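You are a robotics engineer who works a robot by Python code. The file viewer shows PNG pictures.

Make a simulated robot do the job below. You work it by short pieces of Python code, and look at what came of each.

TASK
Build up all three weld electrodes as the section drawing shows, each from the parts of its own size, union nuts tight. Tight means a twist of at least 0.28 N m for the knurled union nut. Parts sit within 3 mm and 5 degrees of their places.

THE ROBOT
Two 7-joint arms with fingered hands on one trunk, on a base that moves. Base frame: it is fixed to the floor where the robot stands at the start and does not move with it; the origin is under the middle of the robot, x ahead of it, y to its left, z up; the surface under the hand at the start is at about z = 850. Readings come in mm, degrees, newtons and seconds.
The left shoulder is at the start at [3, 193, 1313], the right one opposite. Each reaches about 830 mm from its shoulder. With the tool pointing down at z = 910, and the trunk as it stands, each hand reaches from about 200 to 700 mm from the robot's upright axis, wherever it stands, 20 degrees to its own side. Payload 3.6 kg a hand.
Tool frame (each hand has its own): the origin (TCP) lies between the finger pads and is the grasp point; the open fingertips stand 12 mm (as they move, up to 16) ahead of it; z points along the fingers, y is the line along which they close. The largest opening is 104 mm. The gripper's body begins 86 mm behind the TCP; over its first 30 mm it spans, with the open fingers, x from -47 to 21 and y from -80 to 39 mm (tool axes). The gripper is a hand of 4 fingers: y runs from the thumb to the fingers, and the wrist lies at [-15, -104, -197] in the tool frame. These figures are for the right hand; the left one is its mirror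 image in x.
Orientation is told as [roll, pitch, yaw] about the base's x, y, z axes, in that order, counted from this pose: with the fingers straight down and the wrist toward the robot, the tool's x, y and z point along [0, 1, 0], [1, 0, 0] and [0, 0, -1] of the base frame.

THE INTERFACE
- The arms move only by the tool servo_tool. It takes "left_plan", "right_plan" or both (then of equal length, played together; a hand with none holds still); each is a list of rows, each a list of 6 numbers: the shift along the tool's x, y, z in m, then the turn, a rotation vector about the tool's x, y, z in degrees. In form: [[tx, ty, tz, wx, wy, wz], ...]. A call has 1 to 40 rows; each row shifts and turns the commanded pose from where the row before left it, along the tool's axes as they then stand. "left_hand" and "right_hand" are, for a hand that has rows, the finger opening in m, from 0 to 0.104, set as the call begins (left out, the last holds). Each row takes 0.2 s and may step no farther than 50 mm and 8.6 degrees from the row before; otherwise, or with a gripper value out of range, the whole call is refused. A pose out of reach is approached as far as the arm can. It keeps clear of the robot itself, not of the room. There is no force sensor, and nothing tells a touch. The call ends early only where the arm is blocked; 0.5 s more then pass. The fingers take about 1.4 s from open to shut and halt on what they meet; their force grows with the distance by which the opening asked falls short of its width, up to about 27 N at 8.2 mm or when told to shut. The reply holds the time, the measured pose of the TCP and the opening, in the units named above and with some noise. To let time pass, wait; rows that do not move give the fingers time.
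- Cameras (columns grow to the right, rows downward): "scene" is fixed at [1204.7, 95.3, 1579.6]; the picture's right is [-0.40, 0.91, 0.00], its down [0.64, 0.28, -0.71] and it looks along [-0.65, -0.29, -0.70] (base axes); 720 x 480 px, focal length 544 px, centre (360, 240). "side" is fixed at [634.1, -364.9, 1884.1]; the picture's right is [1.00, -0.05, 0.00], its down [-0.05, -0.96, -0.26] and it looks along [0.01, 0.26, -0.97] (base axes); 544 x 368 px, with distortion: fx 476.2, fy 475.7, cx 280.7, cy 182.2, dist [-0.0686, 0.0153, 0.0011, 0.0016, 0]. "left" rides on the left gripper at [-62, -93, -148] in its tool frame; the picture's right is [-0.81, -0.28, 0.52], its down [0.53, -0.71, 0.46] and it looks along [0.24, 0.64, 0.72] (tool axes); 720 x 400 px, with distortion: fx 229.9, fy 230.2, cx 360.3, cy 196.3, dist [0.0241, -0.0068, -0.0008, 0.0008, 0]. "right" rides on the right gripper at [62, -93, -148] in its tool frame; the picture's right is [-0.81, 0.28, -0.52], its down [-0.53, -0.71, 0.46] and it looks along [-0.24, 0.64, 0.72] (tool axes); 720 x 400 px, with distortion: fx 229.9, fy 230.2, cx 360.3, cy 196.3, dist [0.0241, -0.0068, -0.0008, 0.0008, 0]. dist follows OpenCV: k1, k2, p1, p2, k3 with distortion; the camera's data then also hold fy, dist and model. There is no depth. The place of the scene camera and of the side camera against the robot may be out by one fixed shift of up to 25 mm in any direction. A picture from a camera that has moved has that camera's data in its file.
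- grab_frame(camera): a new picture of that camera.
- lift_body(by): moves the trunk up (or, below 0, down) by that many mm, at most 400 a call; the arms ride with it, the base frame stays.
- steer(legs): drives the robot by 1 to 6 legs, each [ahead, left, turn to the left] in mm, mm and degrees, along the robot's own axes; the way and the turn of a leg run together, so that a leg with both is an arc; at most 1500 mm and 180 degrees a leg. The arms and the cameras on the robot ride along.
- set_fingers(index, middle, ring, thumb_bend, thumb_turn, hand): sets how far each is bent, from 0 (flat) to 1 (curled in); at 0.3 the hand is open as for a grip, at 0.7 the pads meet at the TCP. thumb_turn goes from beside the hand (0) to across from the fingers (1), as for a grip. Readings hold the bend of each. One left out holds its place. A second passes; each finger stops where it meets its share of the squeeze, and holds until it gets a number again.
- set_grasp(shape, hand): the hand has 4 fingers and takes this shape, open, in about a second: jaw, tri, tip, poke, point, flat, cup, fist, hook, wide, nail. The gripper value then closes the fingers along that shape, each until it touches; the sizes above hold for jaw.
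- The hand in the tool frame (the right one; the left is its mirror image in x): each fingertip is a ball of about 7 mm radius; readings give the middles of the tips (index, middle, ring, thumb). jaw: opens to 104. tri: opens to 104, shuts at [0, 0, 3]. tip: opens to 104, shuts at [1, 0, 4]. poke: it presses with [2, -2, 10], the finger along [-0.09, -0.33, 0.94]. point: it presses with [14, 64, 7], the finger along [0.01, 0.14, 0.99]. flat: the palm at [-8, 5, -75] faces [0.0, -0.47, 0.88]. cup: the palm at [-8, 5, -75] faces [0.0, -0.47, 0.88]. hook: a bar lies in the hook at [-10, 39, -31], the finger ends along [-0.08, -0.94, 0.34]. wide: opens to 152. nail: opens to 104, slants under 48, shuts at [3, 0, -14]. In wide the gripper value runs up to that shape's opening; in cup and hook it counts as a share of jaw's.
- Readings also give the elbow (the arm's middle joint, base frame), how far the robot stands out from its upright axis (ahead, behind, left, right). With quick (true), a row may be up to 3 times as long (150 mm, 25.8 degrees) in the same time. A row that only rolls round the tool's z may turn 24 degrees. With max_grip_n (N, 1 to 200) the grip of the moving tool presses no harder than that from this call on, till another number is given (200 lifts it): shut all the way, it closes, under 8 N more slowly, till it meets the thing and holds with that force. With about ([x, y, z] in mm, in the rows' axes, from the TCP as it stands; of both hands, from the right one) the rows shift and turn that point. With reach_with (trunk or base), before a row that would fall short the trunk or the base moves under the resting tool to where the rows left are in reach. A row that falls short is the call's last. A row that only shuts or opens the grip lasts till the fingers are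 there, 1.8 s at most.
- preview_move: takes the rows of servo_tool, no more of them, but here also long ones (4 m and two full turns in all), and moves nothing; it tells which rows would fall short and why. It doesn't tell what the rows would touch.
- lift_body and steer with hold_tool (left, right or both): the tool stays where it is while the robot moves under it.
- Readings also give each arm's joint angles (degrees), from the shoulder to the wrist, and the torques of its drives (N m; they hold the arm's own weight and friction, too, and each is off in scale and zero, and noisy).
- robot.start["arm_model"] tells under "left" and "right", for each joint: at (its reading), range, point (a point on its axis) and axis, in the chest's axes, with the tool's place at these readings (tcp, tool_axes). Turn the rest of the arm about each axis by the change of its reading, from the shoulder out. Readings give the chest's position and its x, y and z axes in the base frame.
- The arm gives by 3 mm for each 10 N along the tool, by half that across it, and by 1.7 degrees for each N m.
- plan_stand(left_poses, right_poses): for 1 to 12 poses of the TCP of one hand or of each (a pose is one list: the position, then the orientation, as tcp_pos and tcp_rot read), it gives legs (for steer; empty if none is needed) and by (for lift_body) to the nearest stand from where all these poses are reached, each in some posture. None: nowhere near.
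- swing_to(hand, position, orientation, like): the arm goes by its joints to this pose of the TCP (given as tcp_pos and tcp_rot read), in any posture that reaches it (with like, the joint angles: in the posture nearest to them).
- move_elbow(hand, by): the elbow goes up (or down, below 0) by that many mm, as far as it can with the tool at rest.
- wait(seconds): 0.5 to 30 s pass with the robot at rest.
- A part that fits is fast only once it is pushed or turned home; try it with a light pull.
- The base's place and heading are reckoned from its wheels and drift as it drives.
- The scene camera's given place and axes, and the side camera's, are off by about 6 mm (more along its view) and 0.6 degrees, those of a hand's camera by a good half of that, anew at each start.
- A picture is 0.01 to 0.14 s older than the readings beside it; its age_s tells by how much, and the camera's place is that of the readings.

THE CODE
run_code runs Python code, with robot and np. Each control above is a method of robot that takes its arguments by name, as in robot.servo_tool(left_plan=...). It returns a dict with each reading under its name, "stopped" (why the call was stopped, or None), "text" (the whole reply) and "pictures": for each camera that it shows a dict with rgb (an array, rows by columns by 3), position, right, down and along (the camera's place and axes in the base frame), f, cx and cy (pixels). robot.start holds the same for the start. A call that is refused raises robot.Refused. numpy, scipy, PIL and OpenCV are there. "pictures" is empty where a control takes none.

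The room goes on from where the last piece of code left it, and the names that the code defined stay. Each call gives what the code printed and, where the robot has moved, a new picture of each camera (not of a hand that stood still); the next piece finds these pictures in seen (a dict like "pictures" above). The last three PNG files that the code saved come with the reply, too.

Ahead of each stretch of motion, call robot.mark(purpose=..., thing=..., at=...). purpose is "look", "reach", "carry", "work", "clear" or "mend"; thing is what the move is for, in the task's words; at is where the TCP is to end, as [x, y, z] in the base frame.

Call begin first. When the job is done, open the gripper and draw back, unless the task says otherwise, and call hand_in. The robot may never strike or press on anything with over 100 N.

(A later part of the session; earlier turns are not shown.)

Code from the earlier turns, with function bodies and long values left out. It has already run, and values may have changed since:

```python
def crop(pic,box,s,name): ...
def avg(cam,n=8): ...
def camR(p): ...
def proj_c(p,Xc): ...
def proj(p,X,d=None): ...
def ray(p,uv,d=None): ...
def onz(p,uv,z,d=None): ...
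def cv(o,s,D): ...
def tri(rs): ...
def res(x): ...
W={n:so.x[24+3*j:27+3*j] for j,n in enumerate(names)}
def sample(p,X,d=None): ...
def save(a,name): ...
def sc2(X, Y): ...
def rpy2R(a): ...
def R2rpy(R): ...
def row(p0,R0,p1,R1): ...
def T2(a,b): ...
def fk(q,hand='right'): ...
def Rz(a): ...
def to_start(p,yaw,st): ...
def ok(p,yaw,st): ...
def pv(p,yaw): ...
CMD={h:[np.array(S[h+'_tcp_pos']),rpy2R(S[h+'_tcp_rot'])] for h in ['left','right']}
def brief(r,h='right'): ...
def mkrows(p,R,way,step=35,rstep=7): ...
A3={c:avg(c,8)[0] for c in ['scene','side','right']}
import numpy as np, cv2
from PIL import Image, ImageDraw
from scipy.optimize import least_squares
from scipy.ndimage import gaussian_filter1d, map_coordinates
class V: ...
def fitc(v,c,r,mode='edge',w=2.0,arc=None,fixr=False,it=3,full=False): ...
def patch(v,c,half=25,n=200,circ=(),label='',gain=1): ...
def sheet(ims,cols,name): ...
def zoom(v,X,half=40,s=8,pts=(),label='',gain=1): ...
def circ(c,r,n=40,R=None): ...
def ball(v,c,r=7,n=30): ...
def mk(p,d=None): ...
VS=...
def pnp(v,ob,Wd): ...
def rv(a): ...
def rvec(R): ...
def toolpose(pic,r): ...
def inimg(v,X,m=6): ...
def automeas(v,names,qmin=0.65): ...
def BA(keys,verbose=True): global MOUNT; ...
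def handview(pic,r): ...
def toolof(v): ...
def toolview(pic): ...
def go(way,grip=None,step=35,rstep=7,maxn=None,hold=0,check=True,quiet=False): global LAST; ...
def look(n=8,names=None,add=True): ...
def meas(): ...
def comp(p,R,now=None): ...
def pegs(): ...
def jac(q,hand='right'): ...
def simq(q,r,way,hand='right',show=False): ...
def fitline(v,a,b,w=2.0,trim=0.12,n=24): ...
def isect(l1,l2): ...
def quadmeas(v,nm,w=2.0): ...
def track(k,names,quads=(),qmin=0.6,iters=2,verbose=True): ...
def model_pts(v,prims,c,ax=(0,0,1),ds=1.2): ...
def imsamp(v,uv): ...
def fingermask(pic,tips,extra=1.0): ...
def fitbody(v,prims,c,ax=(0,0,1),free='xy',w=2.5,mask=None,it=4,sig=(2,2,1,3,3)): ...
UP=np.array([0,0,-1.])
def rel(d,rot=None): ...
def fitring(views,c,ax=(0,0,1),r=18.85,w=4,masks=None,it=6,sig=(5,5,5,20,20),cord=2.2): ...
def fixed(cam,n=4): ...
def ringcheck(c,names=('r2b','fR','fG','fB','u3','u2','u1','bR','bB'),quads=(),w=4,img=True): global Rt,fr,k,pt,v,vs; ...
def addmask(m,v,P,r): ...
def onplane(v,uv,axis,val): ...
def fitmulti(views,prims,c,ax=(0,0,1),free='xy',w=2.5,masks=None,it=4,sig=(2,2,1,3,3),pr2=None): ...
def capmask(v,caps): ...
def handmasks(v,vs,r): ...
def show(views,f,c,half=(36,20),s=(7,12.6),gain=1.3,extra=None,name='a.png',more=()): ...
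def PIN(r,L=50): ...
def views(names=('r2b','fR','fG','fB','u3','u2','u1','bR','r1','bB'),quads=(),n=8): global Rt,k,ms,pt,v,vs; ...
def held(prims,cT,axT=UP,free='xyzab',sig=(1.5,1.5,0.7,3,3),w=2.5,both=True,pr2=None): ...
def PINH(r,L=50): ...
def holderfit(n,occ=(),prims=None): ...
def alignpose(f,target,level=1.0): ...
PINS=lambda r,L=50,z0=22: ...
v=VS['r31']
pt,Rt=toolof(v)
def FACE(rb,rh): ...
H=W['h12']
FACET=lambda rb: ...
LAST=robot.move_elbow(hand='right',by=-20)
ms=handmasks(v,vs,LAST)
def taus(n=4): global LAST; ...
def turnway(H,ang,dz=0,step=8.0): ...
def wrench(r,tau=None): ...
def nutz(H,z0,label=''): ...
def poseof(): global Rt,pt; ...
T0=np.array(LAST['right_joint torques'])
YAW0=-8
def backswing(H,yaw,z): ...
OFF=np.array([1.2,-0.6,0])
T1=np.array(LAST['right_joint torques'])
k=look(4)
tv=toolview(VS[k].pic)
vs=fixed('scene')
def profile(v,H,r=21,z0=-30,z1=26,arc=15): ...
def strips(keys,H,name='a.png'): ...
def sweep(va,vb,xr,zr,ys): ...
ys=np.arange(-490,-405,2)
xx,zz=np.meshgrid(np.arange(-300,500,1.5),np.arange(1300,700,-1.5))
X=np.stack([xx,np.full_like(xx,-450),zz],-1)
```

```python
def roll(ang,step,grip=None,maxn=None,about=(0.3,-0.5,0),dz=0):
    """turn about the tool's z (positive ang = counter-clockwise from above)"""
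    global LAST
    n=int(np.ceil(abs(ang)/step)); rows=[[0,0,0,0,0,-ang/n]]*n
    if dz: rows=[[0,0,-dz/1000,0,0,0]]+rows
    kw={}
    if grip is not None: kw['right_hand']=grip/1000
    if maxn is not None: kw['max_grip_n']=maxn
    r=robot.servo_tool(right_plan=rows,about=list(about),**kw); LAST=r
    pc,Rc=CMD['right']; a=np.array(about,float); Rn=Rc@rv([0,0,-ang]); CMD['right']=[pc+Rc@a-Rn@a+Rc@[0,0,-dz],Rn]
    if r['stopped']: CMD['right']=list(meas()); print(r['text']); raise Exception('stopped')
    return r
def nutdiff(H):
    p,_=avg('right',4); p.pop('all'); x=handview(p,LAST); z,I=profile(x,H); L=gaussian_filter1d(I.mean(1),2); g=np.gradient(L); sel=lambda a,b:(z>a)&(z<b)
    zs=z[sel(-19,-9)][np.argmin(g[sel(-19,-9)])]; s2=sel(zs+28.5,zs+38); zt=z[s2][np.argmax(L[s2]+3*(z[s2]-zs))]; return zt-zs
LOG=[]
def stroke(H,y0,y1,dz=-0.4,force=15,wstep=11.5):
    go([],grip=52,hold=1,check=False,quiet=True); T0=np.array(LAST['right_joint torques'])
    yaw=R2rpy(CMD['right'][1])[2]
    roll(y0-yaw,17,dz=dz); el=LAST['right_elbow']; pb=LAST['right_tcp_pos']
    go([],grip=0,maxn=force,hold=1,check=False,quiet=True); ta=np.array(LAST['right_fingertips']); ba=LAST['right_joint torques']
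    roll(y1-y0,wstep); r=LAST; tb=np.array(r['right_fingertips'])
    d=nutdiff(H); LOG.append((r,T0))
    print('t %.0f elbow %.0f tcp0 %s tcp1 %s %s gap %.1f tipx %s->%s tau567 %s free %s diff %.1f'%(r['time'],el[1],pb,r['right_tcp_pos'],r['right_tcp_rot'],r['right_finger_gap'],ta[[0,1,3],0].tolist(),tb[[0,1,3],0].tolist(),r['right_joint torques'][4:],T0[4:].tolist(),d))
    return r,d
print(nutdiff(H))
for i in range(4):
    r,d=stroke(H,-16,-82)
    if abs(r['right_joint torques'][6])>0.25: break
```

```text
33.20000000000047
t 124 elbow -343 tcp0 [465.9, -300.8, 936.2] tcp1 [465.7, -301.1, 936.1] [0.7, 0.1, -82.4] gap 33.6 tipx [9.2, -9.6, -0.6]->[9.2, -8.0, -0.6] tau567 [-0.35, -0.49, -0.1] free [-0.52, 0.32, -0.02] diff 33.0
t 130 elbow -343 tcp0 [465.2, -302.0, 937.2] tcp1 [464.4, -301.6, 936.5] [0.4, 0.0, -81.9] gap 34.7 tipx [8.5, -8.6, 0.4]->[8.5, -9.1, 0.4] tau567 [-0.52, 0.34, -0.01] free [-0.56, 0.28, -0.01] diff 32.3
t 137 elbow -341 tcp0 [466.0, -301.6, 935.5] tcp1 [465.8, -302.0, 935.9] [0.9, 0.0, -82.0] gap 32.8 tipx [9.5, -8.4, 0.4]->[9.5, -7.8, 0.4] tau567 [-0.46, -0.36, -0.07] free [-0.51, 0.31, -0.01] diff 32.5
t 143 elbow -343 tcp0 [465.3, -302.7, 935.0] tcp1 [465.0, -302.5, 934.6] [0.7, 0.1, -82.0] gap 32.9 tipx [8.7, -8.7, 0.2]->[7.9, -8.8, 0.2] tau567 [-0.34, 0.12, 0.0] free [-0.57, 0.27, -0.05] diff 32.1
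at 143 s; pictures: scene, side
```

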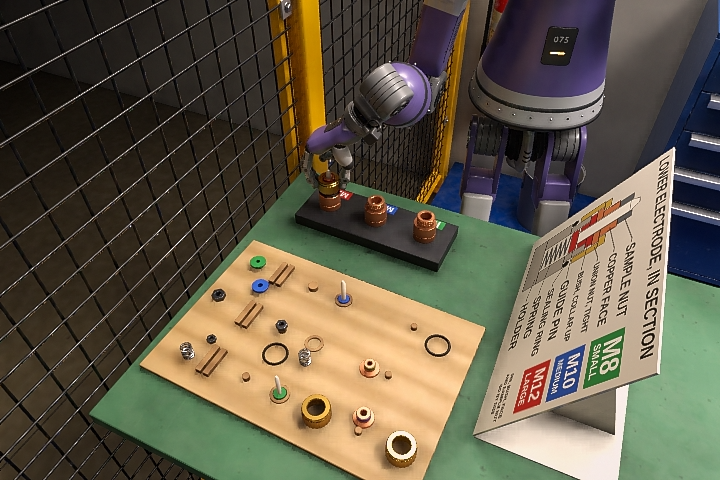

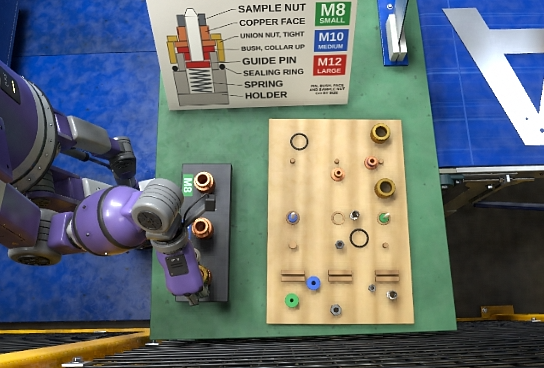

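```python
SGT=np.array([0.45,0.45,0.4,0.4,0.06,0.06,0.04])
def wr(r,dtau):
    """force and twist that the hand exerts, at the TCP, base axes"""
    p,R,J,pts=jac(r['right_joint angles']); ca=np.array(r['chest axes']).T
    Jb=np.vstack([ca@J[:3]/1000,ca@J[3:]])
    A=np.vstack([Jb.T/SGT[:,None],np.diag([1/15,1/15,1/15,1/0.15,1/0.15,1/2])]); b=np.r_[np.array(dtau)/SGT,np.zeros(6)]
    return np.linalg.lstsq(A,b,rcond=None)[0]
TFREE=np.mean([t for _,t in LOG[1:]],0); print(TFREE,np.std([t for _,t in LOG],0))
for r,_ in LOG: print(wr(r,np.array(r['right_joint torques'])-TFREE))
for i in range(5):
    r,d=stroke(H,-16,-82,dz=-0.25); w_=wr(r,np.array(r['right_joint torques'])-TFREE); print('    wrench',w_)
    if abs(w_[5])>0.17: break
```

```text
[ 4.35  3.26  1.62  5.75 -0.55  0.29 -0.02] [0.18 0.23 0.26 0.28 0.03 0.02 0.02]
[-2.82  3.25  1.72 -0.07  0.11 -0.14]
[ 0.5   0.57  0.47 -0.04  0.05 -0.04]
[-2.75  3.04  2.62 -0.06  0.06 -0.12]
[-0.67  1.77  0.41 -0.03 -0.03 -0.05]
t 148 elbow -343 tcp0 [465.9, -301.0, 935.4] tcp1 [465.5, -301.3, 936.0] [0.6, 0.0, -82.0] gap 35.1 tipx [8.8, -8.0, 0.2]->[8.8, -9.4, 0.3] tau567 [-0.28, -0.01, -0.1] free [-0.51, 0.26, -0.04] diff 31.8
    wrench [-1.33  2.04  1.02  0.01  0.01  0.03]
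t 155 elbow -346 tcp0 [465.4, -300.6, 934.8] tcp1 [466.8, -302.1, 933.8] [0.5, 0.4, -82.1] gap 33.7 tipx [8.8, -8.5, -0.3]->[10.1, -8.5, -0.3] tau567 [-0.75, -0.56, -0.14] free [-0.54, 0.31, -0.05] diff 31.8
    wrench [-3.86 -0.2   0.78  0.07  0.04 -0.05]
t 161 elbow -346 tcp0 [465.3, -303.0, 935.0] tcp1 [465.2, -302.2, 934.2] [0.4, 0.2, -82.2] gap 33.8 tipx [9.2, -9.3, 1.0]->[9.2, -9.3, 0.0] tau567 [-0.48, -0.47, -0.13] free [-0.46, 0.25, 0.01] diff 31.5
    wrench [-2.95  1.8   1.44  0.01  0.1  -0.08]
t 167 elbow -346 tcp0 [465.2, -302.3, 934.7] tcp1 [464.7, -302.8, 934.9] [0.6, 0.1, -82.0] gap 34.0 tipx [8.6, -8.8, 0.2]->[8.6, -8.8, -1.4] tau567 [-0.13, 0.08, -0.02] free [-0.5, 0.32, -0.03] diff 31.0
    wrench [-0.68  2.88  1.22  0.04 -0.   -0.04]
t 173 elbow -350 tcp0 [465.2, -302.6, 934.6] tcp1 [464.0, -300.6, 933.9] [0.2, 0.3, -82.2] gap 33.9 tipx [9.1, -9.2, -0.1]->[9.1, -8.2, -0.1] tau567 [-0.41, 0.13, -0.06] free [-0.55, 0.25, -0.03] diff 30.9
    wrench [-0.62  1.1   1.29  0.06  0.04  0.  ]
at 173 s; pictures: scene, side
```

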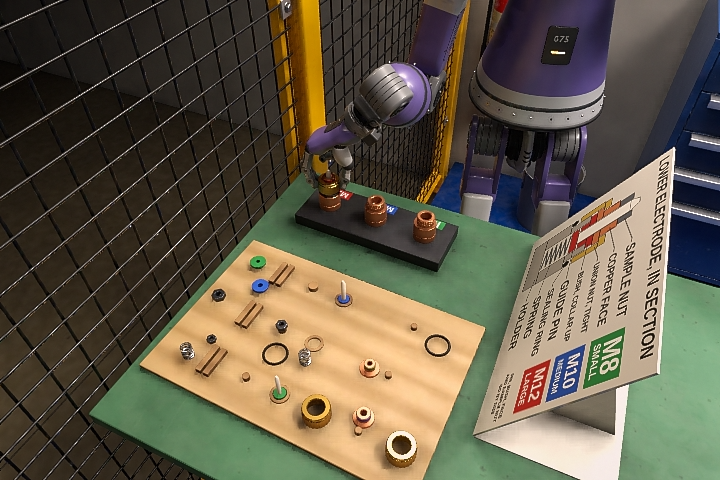

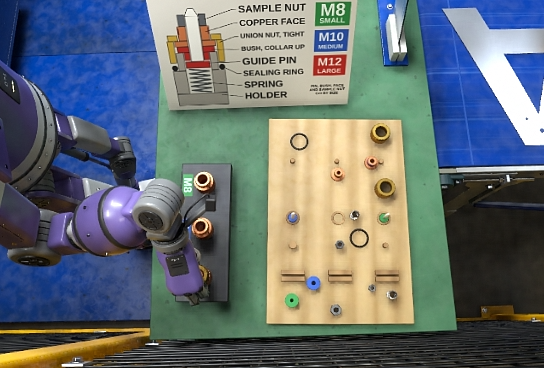

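```python
for i in range(4):
    r,d=stroke(H,-18,-82,dz=-0.25); w_=wr(r,np.array(r['right_joint torques'])-TFREE); print('    wrench',w_)
    if abs(w_[5])>0.17: break
k=look(6); tv=toolview(VS[k].pic); vs=fixed('scene')
sheet([zoom(tv,[0,0,10],42,6,gain=2),zoom(vs,H,22,11.4,gain=1.3)],2,'a.png'); print(nutz(H,-8))
```

```text
t 179 elbow -345 tcp0 [466.2, -300.6, 935.0] tcp1 [464.6, -301.7, 933.8] [0.7, 0.3, -82.0] gap 34.2 tipx [8.4, -9.0, -0.2]->[9.2, -9.4, -1.0] tau567 [-0.83, 0.03, 0.02] free [-0.6, 0.32, 0.0] diff 30.4
    wrench [-1.13 -0.04  2.05  0.01  0.05 -0.13]
t 185 elbow -343 tcp0 [465.5, -300.4, 934.3] tcp1 [463.9, -300.9, 934.0] [0.5, 0.4, -82.2] gap 34.4 tipx [8.8, -8.4, 0.5]->[9.5, -8.4, 0.5] tau567 [-0.51, 0.12, 0.0] free [-0.55, 0.3, -0.01] diff 30.1
    wrench [-0.83  0.09  0.06  0.07 -0.04 -0.03]
t 191 elbow -340 tcp0 [464.0, -300.7, 934.3] tcp1 [463.9, -301.2, 933.9] [0.3, 0.1, -82.1] gap 34.1 tipx [9.2, -8.8, -0.2]->[9.2, -8.8, -0.2] tau567 [-0.73, 0.2, 0.05] free [-0.54, 0.27, -0.01] diff 29.6
    wrench [-0.29  0.3   0.74 -0.08  0.01 -0.13]
t 197 elbow -342 tcp0 [463.6, -301.0, 934.0] tcp1 [463.6, -301.1, 933.7] [0.6, 0.3, -82.1] gap 33.5 tipx [8.8, -8.5, 0.4]->[10.7, -8.5, -0.8] tau567 [-0.7, 0.16, 0.03] free [-0.52, 0.27, 0.02] diff 29.6
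    wrench [-0.91  0.7   1.65 -0.06 -0.03 -0.07]
-8.752126601961322
at 197 s; pictures: scene, side, a.png
```

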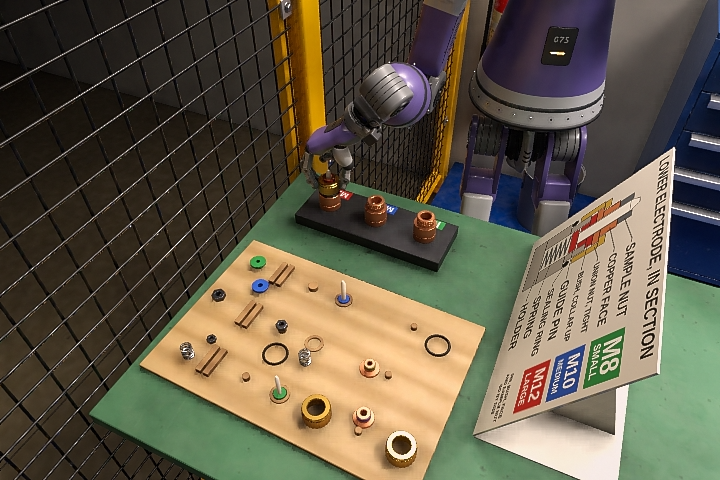

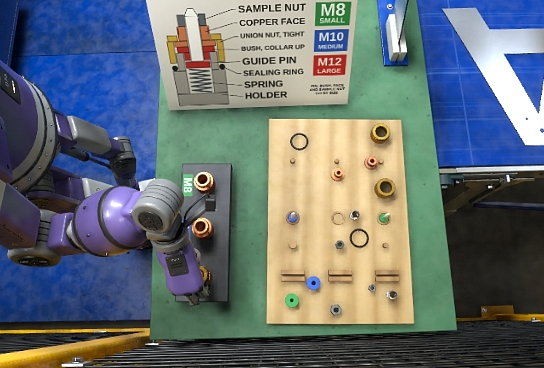

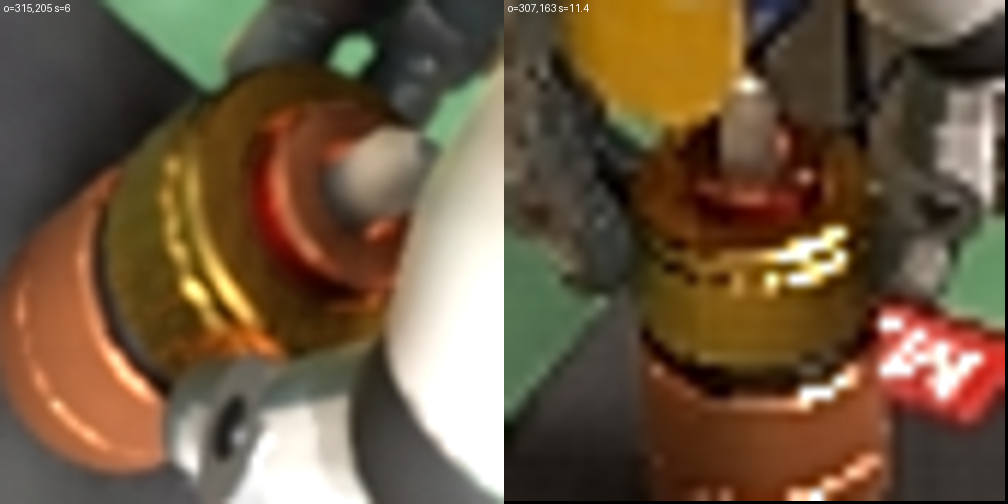

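```python
for i in range(3):
    r,d=stroke(H,-18,-82,dz=-0.2,force=20,wstep=9); w_=wr(r,np.array(r['right_joint torques'])-TFREE); print('    wrench',w_,r['right_fingertips'])
    if abs(w_[5])>0.2: break
k=look(6); tv=toolview(VS[k].pic); vs=fixed('scene')
sheet([zoom(tv,[0,0,10],42,6,gain=2),zoom(vs,H,22,11.4,gain=1.3)],2,'a.png'); print(nutz(H,-8))
```

```text
t 203 elbow -347 tcp0 [465.7, -302.4, 932.8] tcp1 [465.4, -302.6, 932.4] [0.6, 0.2, -81.9] gap 32.1 tipx [8.5, -8.5, 0.1]->[8.5, -8.5, 0.1] tau567 [-0.38, 0.16, 0.01] free [-0.54, 0.31, -0.07] diff 29.4
    wrench [-0.12  1.31  0.77  0.04  0.04 -0.09] [[8.5, 23.0, 4.0], [-8.5, 24.4, 3.4], [-24.8, -4.8, -65.9], [0.1, -25.8, 3.1]]
t 210 elbow -346 tcp0 [465.5, -302.7, 932.9] tcp1 [466.2, -300.8, 932.5] [0.4, 0.1, -81.8] gap 32.0 tipx [8.9, -9.6, -0.3]->[10.2, -9.6, -3.8] tau567 [-1.15, -0.43, 0.23] free [-0.59, 0.28, -0.03] diff 29.0
    wrench [-2.69 -0.49  2.19 -0.01  0.03 -0.44] [[10.2, 23.3, 4.2], [-9.6, 24.0, 4.1], [-26.1, -3.5, -66.7], [-3.8, -24.9, 2.5]]
-9.738307702347925
at 210 s; pictures: scene, side, a.png
```

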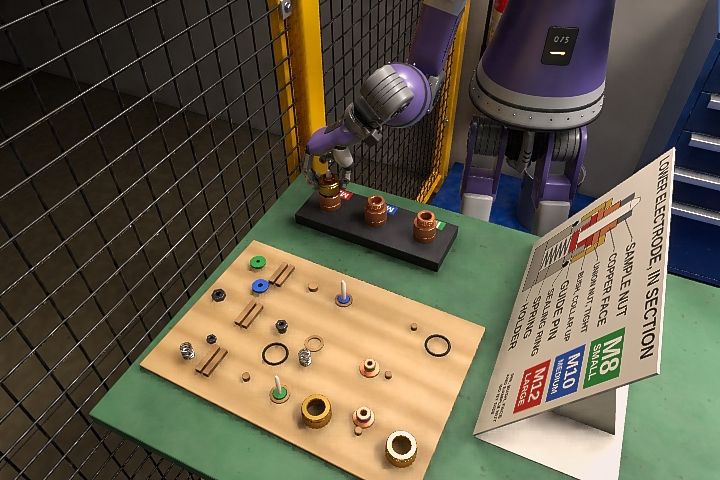

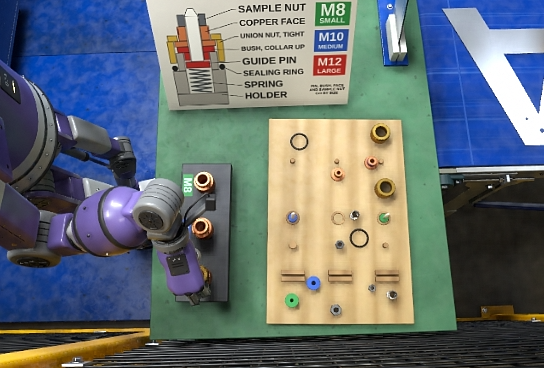

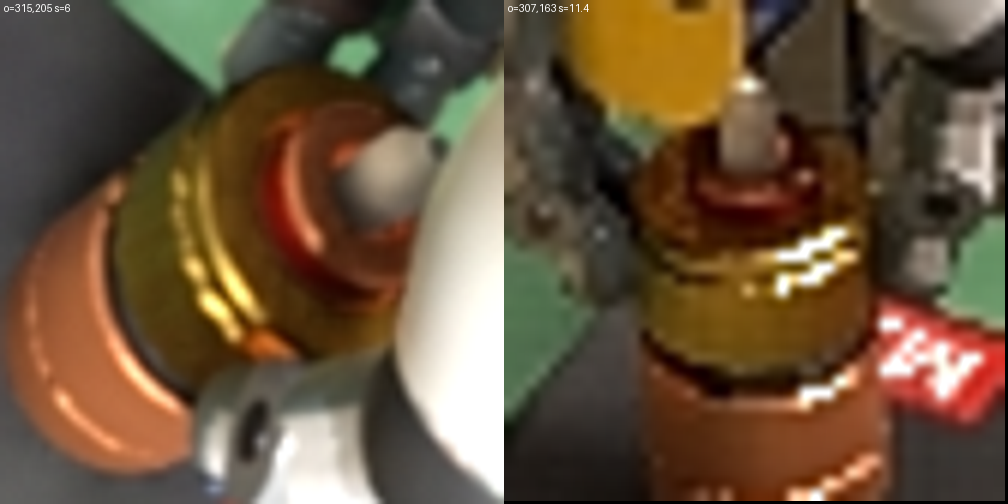

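```python
def tavg(n=3):
    global LAST
    T=[LAST['right_joint torques']]
    for i in range(n): LAST=robot.wait(seconds=0.5); T.append(LAST['right_joint torques'])
    return np.array(T)
TFREE=np.mean([t for _,t in LOG[1:]],0)
T=tavg(3)
for t in T: print(t,wr(LAST,t-TFREE))
print('mean',wr(LAST,T.mean(0)-TFREE),LAST['right_fingertips'])
```

```text
[ 4.08  3.18  2.6   5.88 -1.15 -0.43  0.23] [-2.59 -0.63  1.92 -0.02  0.04 -0.44]
[ 3.39  4.    2.8   6.73 -1.1  -0.41  0.2 ] [-3.33 -0.64  2.94  0.07 -0.06 -0.32]
[ 3.47  3.84  2.91  6.4  -1.04 -0.27  0.22] [-2.42 -1.09  1.71  0.08 -0.06 -0.32]
[ 4.    3.81  2.7   6.45 -1.01 -0.17  0.2 ] [-1.96 -0.67  2.27  0.06 -0.02 -0.31]
mean [-2.57 -0.76  2.21  0.05 -0.03 -0.35] [[10.2, 23.3, 4.2], [-10.2, 24.1, 4.1], [-26.1, -3.5, -66.7], [-0.5, -24.7, 2.8]]
at 211 s; pictures: scene, side
```

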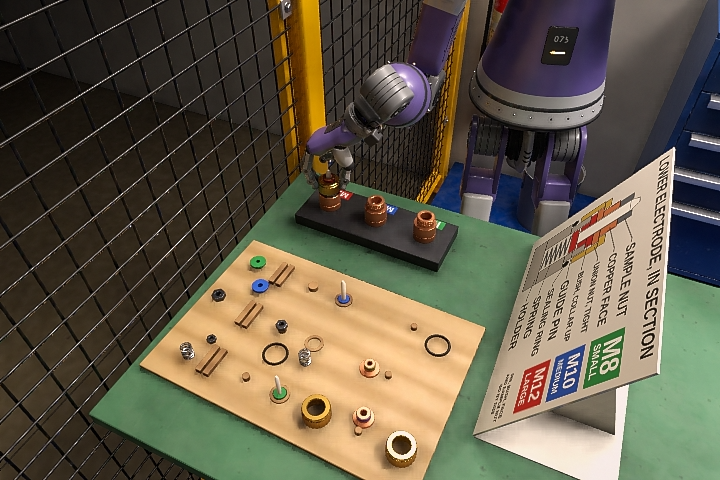

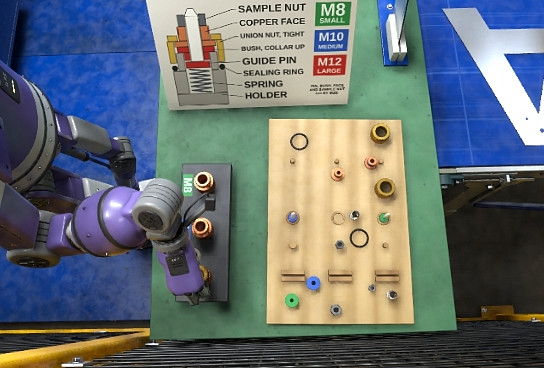

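```python
r,d=stroke(H,-58,-82,dz=0,force=27,wstep=6); w_=wr(r,np.array(r['right_joint torques'])-TFREE); print('    wrench',w_,r['right_fingertips'])
T=tavg(1); print(wr(LAST,T[1]-TFREE),LAST['right_fingertips'])
```

```text
t 216 elbow -268 tcp0 [465.9, -300.6, 934.7] tcp1 [467.3, -301.0, 932.9] [0.5, 0.3, -81.1] gap 28.6 tipx [10.3, -7.8, 0.0]->[11.2, -9.2, -6.1] tau567 [-1.21, -0.67, 0.36] free [-0.5, 0.27, -0.01] diff 29.4
    wrench [-3.57 -1.15  0.42 -0.01 -0.07 -0.57] [[11.2, 22.6, 4.5], [-9.2, 24.3, 3.7], [-25.0, -3.9, -66.4], [-6.1, -25.1, 2.6]]
[-4.67 -0.75  1.28  0.06  0.04 -0.51] [[10.5, 21.5, 3.6], [-9.5, 23.8, 4.4], [-25.0, -3.9, -66.4], [3.3, -24.8, 2.8]]
at 217 s; pictures: scene, side
```

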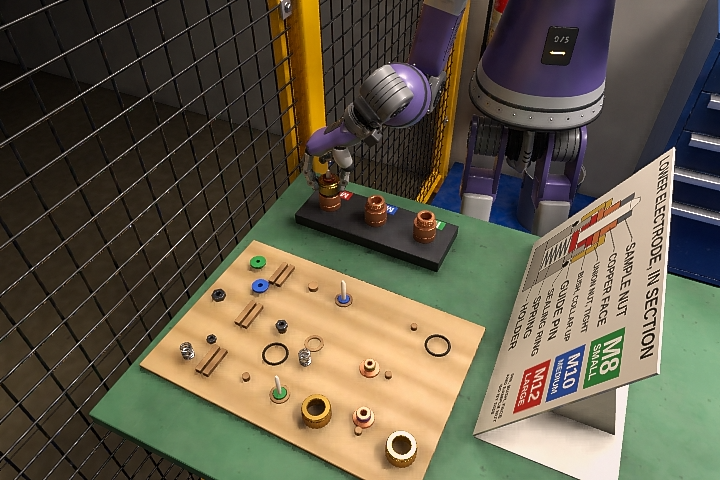

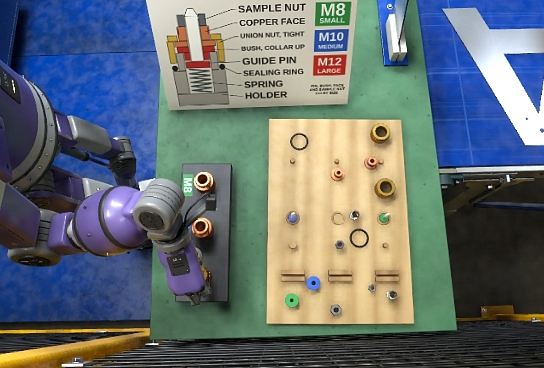

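```python
robot.mark(purpose='clear',thing='union nut',at=[470,-300,985])
go([],grip=54,hold=1,check=False,quiet=True)
go([rel([0,0,22])+(22,),([470,-300,984],[0,0,-68],28)],quiet=True)
views(['bB','bG'],[],6)
ims=[zoom(vs,H+[0,0,10],20,7.5,gain=1.3)]
for n,z,ks in [('n12',868.8,['r47','r19','r24']),('n10',877,['r11','r17']),('n8',867.3,['r11','r14'])]:
    for kk in ks: ims.append(patch(VS[kk],np.r_[W[n][:2],z],15,300,[],n+' '+kk,gain=2))
sheet(ims,4,'a.png'); print(W['n12'],W['n10'],W['n8'])
```

```text
r50 n 2 rms 0.07 d [ 0.03  0.39  0.35 -0.08  0.05 -0.07] {}
tcp [ 468.06 -299.8   984.95] [  0.42   0.18 -67.94]
[ 741.37 -380.57  868.59] [ 758.87 -245.43  876.73] [ 821.38 -339.66  867.05]
at 220 s; pictures: scene, right, side, a.png
```

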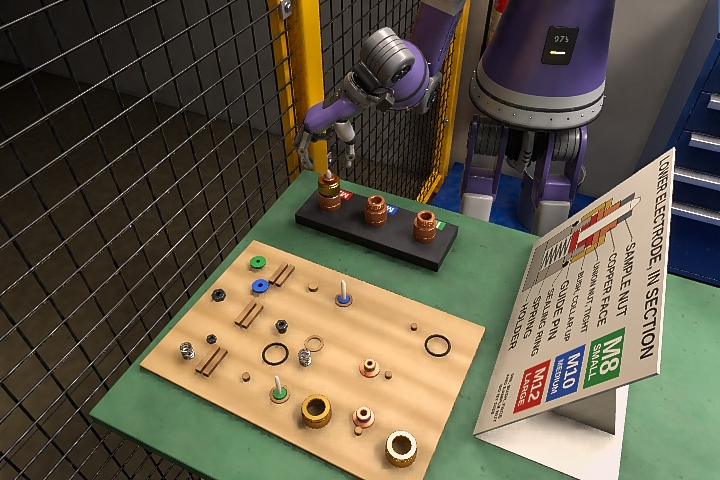

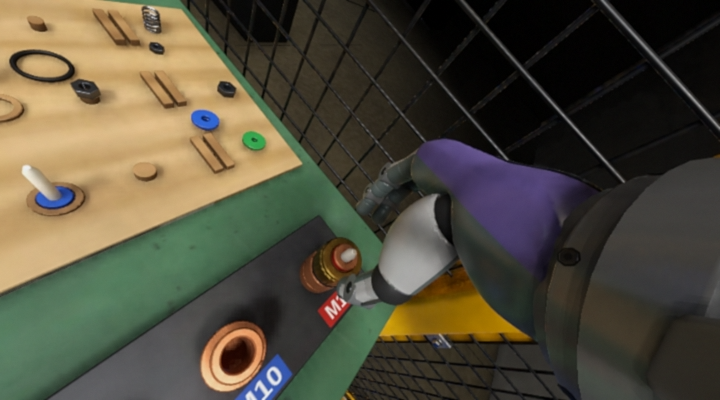

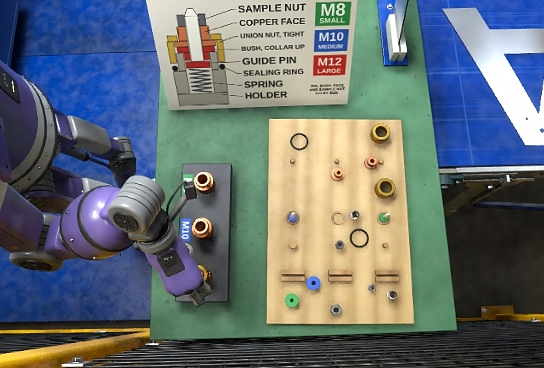

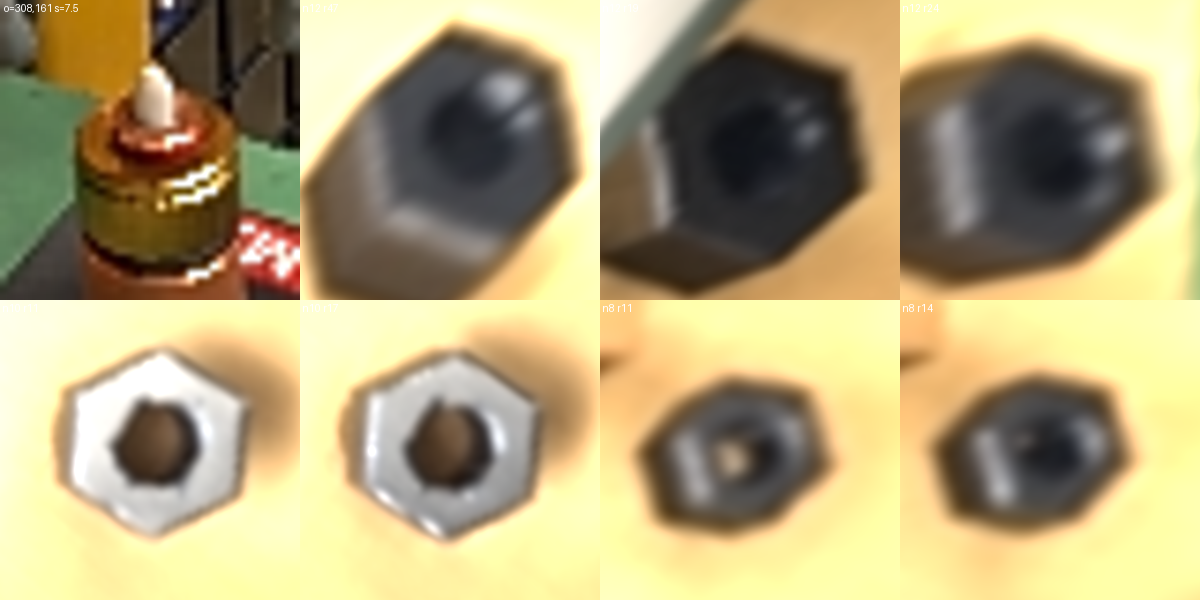

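```python
robot.mark(purpose='reach',thing='sample nut M12',at=[741,-384,852])
go([([520,-305,984],[0,0,-48]),([600,-320,960],[0,0,-30],42)],rstep=8.5,quiet=True)
LAST=robot.set_grasp(shape='nail',hand='right')
Rg=rpy2R([0,0,-22]); p=np.r_[W['n12'][:2],875]-Rg@np.array([3,-1,0])
go([([690,-358,920],[0,0,-22]),(p+[-4,2,14],Rg,25),(p+[1.2,-1,-2],Rg,15)],grip=32)
views(['bB','bG','r2b'])
def hexfit(v,c,af,h,a0,mask=None,free=(0,1,2)):
    """top hexagon edges on the far side and the hole"""
    c=np.array(c,float); best=None
    def pts(x):
        P=[];N=[]
        for i in range(6):
            a=np.radians(a0+x[2]+60*i); n=np.array([np.cos(a),np.sin(a),0]); t=np.array([-n[1],n[0],0]); far=n@(v.t-c)<0
            for s in np.linspace(-0.22,0.22,7): P.append(c+[x[0],x[1],h if far else 0.2]+n*af/2+t*s*af); N.append(t)
        return np.array(P),np.array(N)
    x=np.zeros(3)
    for w in [2.5,1.8,1.2]:
        P,T=pts(x); uv=v.proj(P); t=v.proj(P+T*0.1)-uv; t/=np.linalg.norm(t,axis=1)[:,None]; n=np.stack([-t[:,1],t[:,0]],-1); o=np.arange(-w,w+1e-6,0.1)
        g=np.linalg.norm(gaussian_filter1d(imsamp(v,uv[:,None]+n[:,None]*o[None,:,None]),1.5,axis=1,order=1,mode='nearest'),axis=-1); j=g.argmax(1); okk=(j>0)&(j<len(o)-1)
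        if mask is not None: q=(uv*4).astype(int); okk&=mask[q[:,1],q[:,0]]==0
        E=uv+n*o[j][:,None]; x=least_squares(lambda y:np.r_[((v.proj(pts(y)[0])-E)*n).sum(1)[okk]/0.3,y/[3,3,10]],x,loss='soft_l1').x
    return dict(c=c+[x[0],x[1],0],a=a0+x[2],P=[pts(x)[0][okk]],ax=np.array([0,0,1.]))
ZB=859.1
f=hexfit(v,np.r_[W['n12'][:2],ZB],20.2,9.5,-22,ms[0]); print(f['c'],f['a'],Rt.T@(f['c']-pt))
show([v],f,f['c']+[0,0,8],gain=1.6)
```

```text
cmd [ 742.4 -384.7  873. ] [  0.   0. -22.]
t 225.7 stop None | tcp [740.2, -383.5, 873.4] [0.4, -0.3, -22.1] gap 32.5 | elbow [355.2, -288.6, 1096.0] q [33.6, 31.4, 13.3, 54.3, 13.3, -53.8, 12.0]
   tips [[2.0, 23.5, -14.5], [-9.0, -3.7, -46.4], [-24.3, -7.3, -54.7], [2.0, -23.3, -14.8]] bend [0.7, 0.93, 0.95, 0.5, 1.0] tau [11.89, 8.67, 2.72, 6.85, -0.16, 0.55, -0.02] trunk [-539.0, -2.0] out [548.0, 260.0, 568.0, 610.0]
r51 n 2 rms 0.05 d [ 0.28 -0.28 -0.67  0.12 -0.11 -0.22] {}
tcp [ 740.84 -383.08  874.21] [  0.34  -0.31 -21.83]
[ 741.84 -381.51  859.1 ] -19.63054426219373 [ 1.75  0.27 15.13]
at 226 s; pictures: scene, right, side, a.png
```

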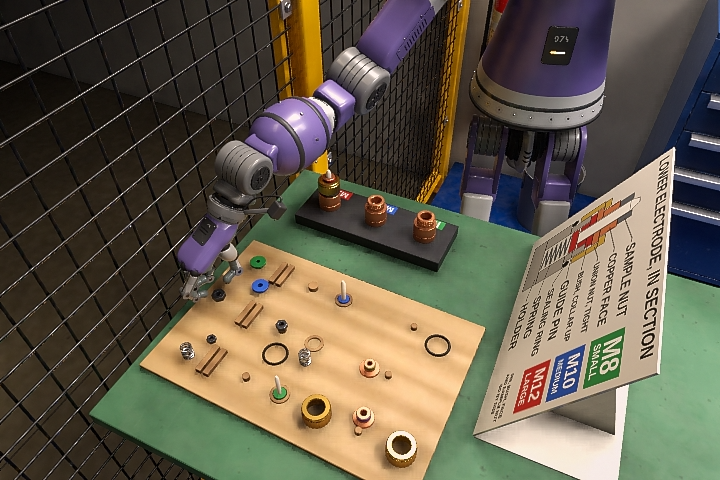

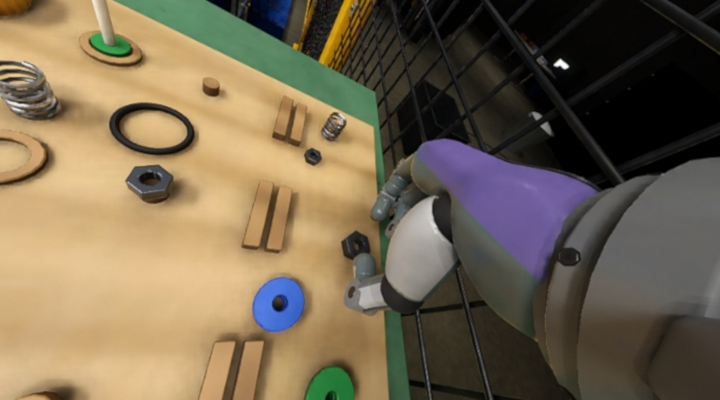

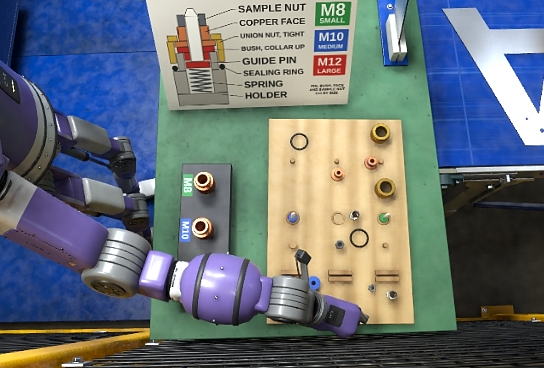

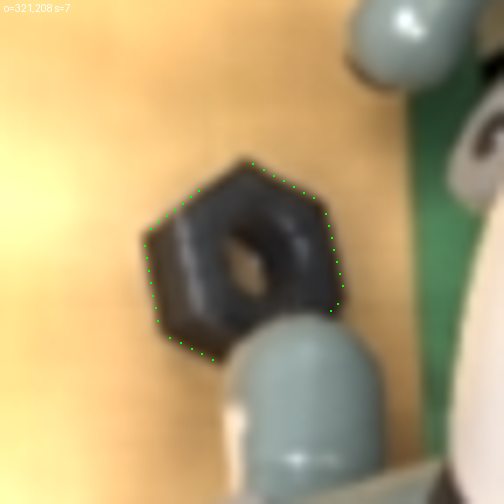

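```python
Rg=rpy2R([0,0,-20]); tgt=f['c']-Rg@np.array([2.8,-1.0,-8.3]); print(tgt)
go([comp(tgt+[0,0,6],Rg,(pt,Rt))+(9,),comp(tgt,Rg,(pt,Rt))+(3,)])
go([],grip=0,maxn=5,hold=1,check=False)
views(['bB','r2b'],n=4); cT=Rt.T@(f['c']-pt); print('cT at grip',cT)
robot.mark(purpose='carry',thing='sample nut M12',at=[466,-304,943])
go([rel([0,0,24])+(8,)])
views(['bB','r2b','bG'],n=6)
def HEXH(af,h,rh): return [('c',rh,h,'all')]
f=hexfit(v,pt+Rt@np.array([2.8,-1,cT[2]]),20.2,9.5,-20,ms[0]); f['cT']=Rt.T@(f['c']-pt); print(f['cT'],f['a'])
sheet([zoom(v,f['c']+[0,0,8],30,8,[(f['P'][0],(0,255,0))],gain=1.8),zoom(vs,f['c']+[0,0,5],20,12,[(circ(f['c'],11),(0,255,0)),(circ(f['c']+[0,0,9.5],11),(0,255,0))],gain=1.5)],2,'a.png')
```

```text
[ 741.83 -384.48  850.8 ]
cmd [ 743.4 -386.1  849.6] [ -0.3   0.3 -20.2]
t 226.8 stop None | tcp [741.1, -384.9, 852.9] [0.3, -0.1, -20.3] gap 32.5 | elbow [364.3, -285.7, 1100.9] q [35.6, 31.3, 12.3, 47.1, 15.0, -48.4, 8.3]
   tips [[2.0, 23.5, -14.5], [-9.0, -3.7, -46.4], [-24.3, -7.3, -54.7], [2.0, -23.3, -14.8]] bend [0.7, 0.93, 0.95, 0.5, 1.0] tau [11.05, 6.91, 2.17, 5.36, -0.07, 0.43, -0.12] trunk [-539.0, -2.0] out [550.0, 260.0, 568.0, 612.0]
cmd [ 743.4 -386.1  849.6] [ -0.3   0.3 -20.2]
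t 227.5 stop None | tcp [742.2, -385.4, 852.0] [-0.1, 0.0, -20.3] gap 22.7 | elbow [363.5, -284.4, 1098.3] q [35.9, 31.3, 12.1, 46.9, 14.6, -48.4, 8.5]
   tips [[2.5, 16.4, -14.5], [-9.0, -3.7, -46.4], [-24.3, -7.3, -54.7], [2.2, -19.6, -14.5]] bend [0.73, 0.93, 0.95, 0.5, 1.0] tau [11.02, 6.75, 1.71, 4.88, -0.02, 0.24, -0.05] trunk [-539.0, -2.0] out [547.0, 260.0, 568.0, 612.0]
r52 n 2 rms 0.05 d [ 0.2  -0.19 -1.01  0.1  -0.12 -0.24] {}
tcp [ 742.75 -384.39  852.71] [ -0.14  -0.06 -20.04]
cT at grip [ 2.38 -1.83 -6.39]
cmd [ 743.4 -386.1  873.6] [ -0.3   0.3 -20.2]
t 228.6 stop None | tcp [741.9, -384.7, 874.3] [-0.1, 0.1, -20.3] gap 14.5 | elbow [359.1, -288.9, 1099.1] q [34.6, 32.0, 12.6, 52.8, 14.7, -53.4, 9.5]
   tips [[2.8, 15.3, -13.1], [-9.3, -3.9, -54.3], [-24.5, -6.7, -61.9], [3.7, -17.0, -15.0]] bend [0.73, 0.98, 1.0, 0.5, 1.0] tau [12.59, 8.39, 2.89, 6.4, 0.02, 0.66, -0.04] trunk [-539.0, -2.0] out [546.0, 260.0, 568.0, 612.0]
r53 n 2 rms 0.05 d [ 0.2  -0.31 -0.33  0.12 -0.09 -0.23] {}
tcp [ 742.73 -384.27  874.82] [ -0.18   0.05 -20.04]
[ 3.31 -0.28 -6.4 ] -19.365915150176733
at 229 s; pictures: scene, right, side, a.png
```

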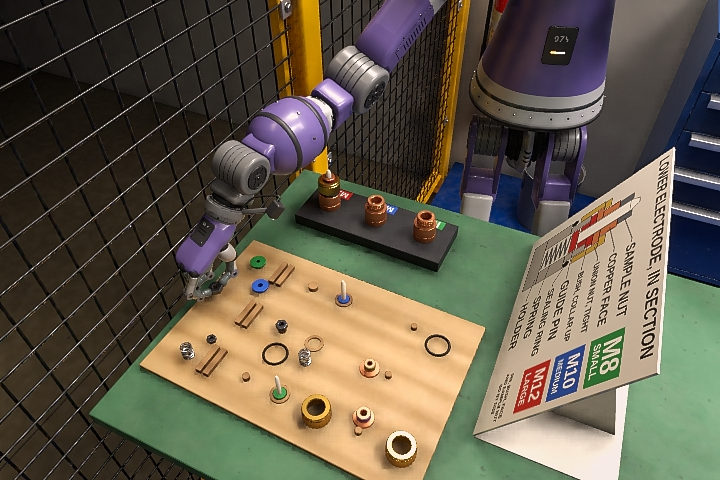

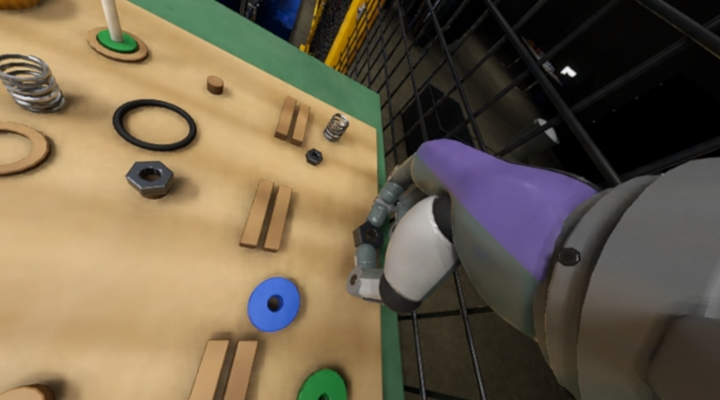

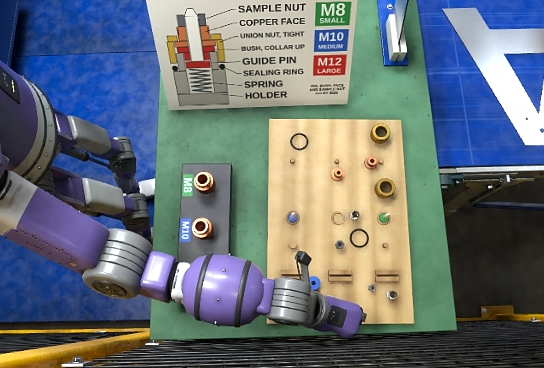

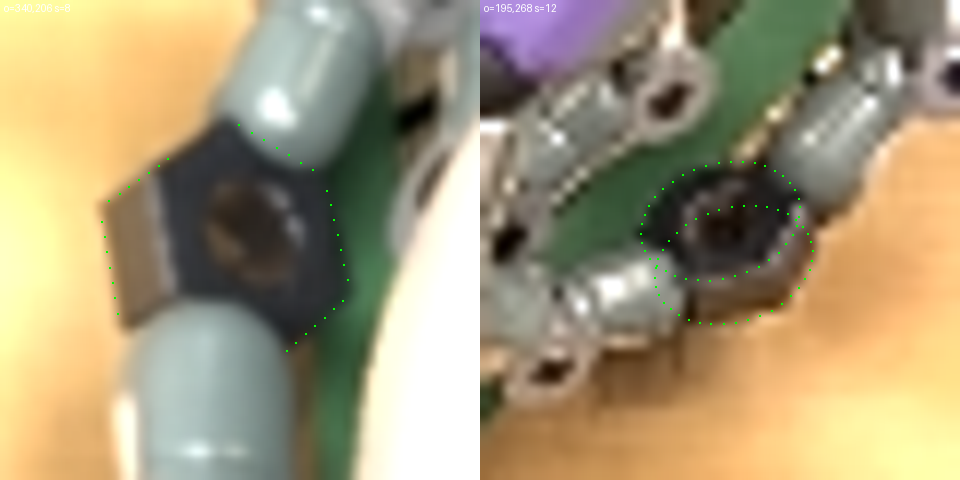

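```python
cT=f['cT']; tip=H+[0.2,0.2,36.8]; Rg=rpy2R([-0.3,0.35,-14]); p=tip+[0,0,4.5]-rpy2R([0,0,-14])@cT+[1.0,-0.6,0.5]
way=[([725,-376,905],[0,0.3,-20],30),([620,-340,960],[0,0.3,-17],45),([495,-308,974],Rg,42),(p,Rg,16)]
print([round(x[1][1]) for x in simq(LAST['right_joint angles'],LAST,[w[:2] for w in way])])
go(way)
views(['h8','h10','bB','r2b'],['L8','L10'])
f=hexfit(v,pt+Rt@cT,20.2,9.5,R2rpy(Rt)[2],ms[0]); f['cT']=Rt.T@(f['c']-pt); print(f['cT'],f['a'],'to go',tip-f['c'])
sheet([zoom(x,f['c']+[0,0,0],h_,s_,[(circ(f['c']+[0,0,9.5],5.4),(0,255,0)),(model_pts(x,PINS(4.5,50,36),tip-[0,0,50])[0],(0,255,255))]+([(f['P'][0],(0,255,0))] if i==0 else []),gain=1.5) for i,(x,h_,s_) in enumerate([(v,30,8),(vs,20,12)])],2,'a.png')
```

```text
[-298, -318, -312, -302]
cmd [ 466.5 -304.3  963.8] [ -0.3   0.4 -14. ]
t 231.9 stop None | tcp [465.2, -303.8, 964.0] [-0.1, -0.2, -14.3] gap 15.0 | elbow [94.1, -300.6, 1042.7] q [-20.8, 18.1, 35.3, 137.2, 21.8, -83.2, 17.5]
   tips [[2.8, 15.3, -13.1], [-9.3, -3.5, -56.6], [-24.8, -4.7, -63.8], [3.7, -17.0, -15.0]] bend [0.73, 1.0, 1.0, 0.5, 1.0] tau [1.44, 5.24, 3.63, 5.94, -0.04, 0.56, -0.01] trunk [-539.0, -2.0] out [479.0, 260.0, 568.0, 459.0]
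r54 n 8 rms 0.06 d [-0.52  0.31 -0.16  0.06 -0.02 -0.04] {}
tcp [ 465.09 -302.83  963.93] [ -0.11  -0.27 -14.22]
[ 3.39 -0.27 -6.4 ] -14.156262645125747 to go [ 0.35 -0.99 -5.14]
at 232 s; pictures: scene, right, side, a.png
```

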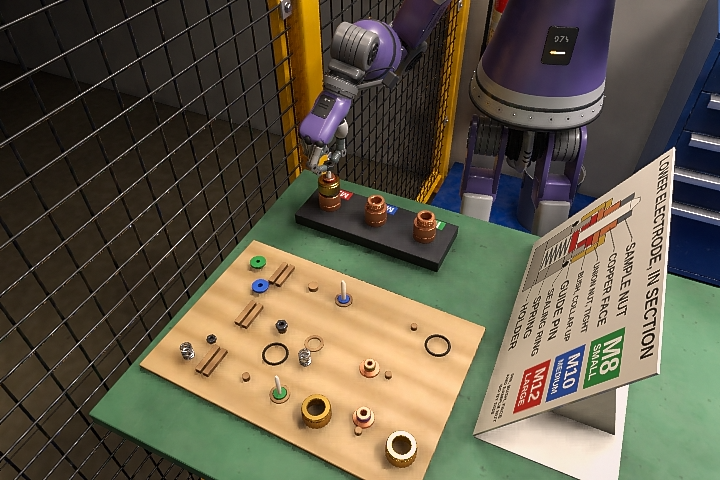

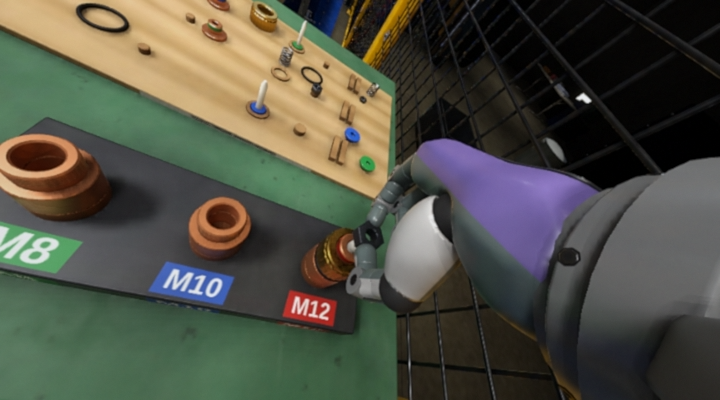

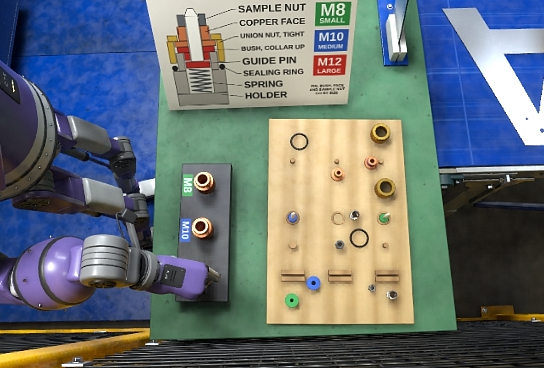

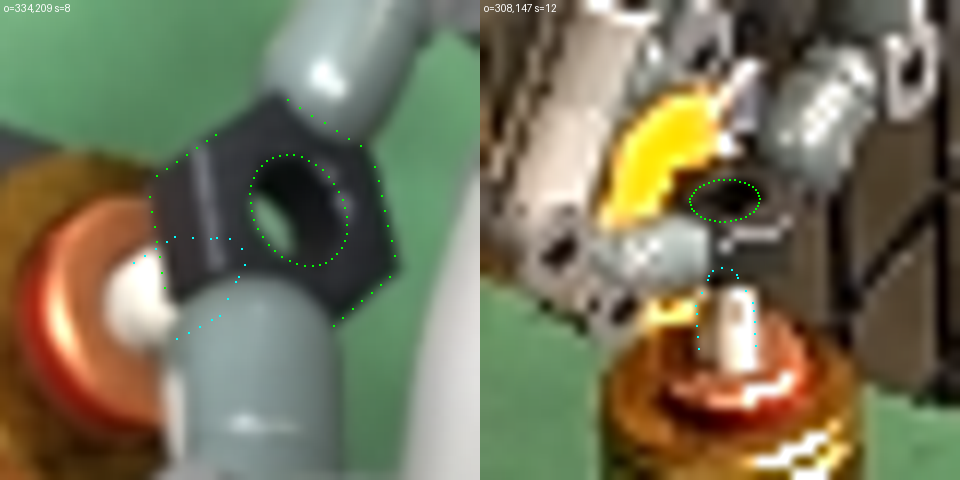

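```python
f['ax']=Rt@UP
go([alignpose(f,tip+[0,-0.2,1],0)+(4.2,),alignpose(f,H+[0.2,-0.1,22.7],0)+(3.9,)])
k=look(4); tv=toolview(VS[k].pic); im1=zoom(tv,[3,0,-8],30,7,gain=1.5)
robot.mark(purpose='clear',thing='sample nut M12',at=[467,-303,975])
go([],grip=32,hold=1,check=False,quiet=True)
go([rel([0,0,14])+(14,),rel([1,1,34])+(20,)],quiet=True)
views(['h8','h10','bB','r2b'],['L8','L10'],6)
sheet([im1]+[zoom(x,H+[0,0,18],h_,s_,[(circ(H+[0,0,31.5],5.4),(0,255,0))],gain=1.5) for x,h_,s_ in [(v,30,7),(vs,20,10.5)]],3,'a.png')
```

```text
cmd [ 466.8 -305.6  944.5] [ -0.3   0.4 -14. ]
t 233.5 stop None | tcp [465.0, -304.3, 943.1] [-0.1, -0.2, -14.3] gap 15.0 | elbow [84.1, -292.5, 1042.1] q [-21.7, 16.6, 34.0, 134.5, 20.2, -79.0, 16.4]
   tips [[2.8, 15.3, -13.1], [-9.3, -3.5, -56.6], [-24.8, -4.7, -63.8], [3.7, -17.0, -15.0]] bend [0.73, 1.0, 1.0, 0.5, 1.0] tau [0.03, 4.8, 4.07, 6.47, -0.1, 0.51, -0.03] trunk [-539.0, -2.0] out [479.0, 260.0, 568.0, 460.0]
r56 n 9 rms 0.09 d [ 0.18 -0.24  0.7   0.04  0.02 -0.08] {}
tcp [ 466.09 -303.06  978.56] [ -0.2   -0.34 -14.21]
at 236 s; pictures: scene, right, side, a.png
```

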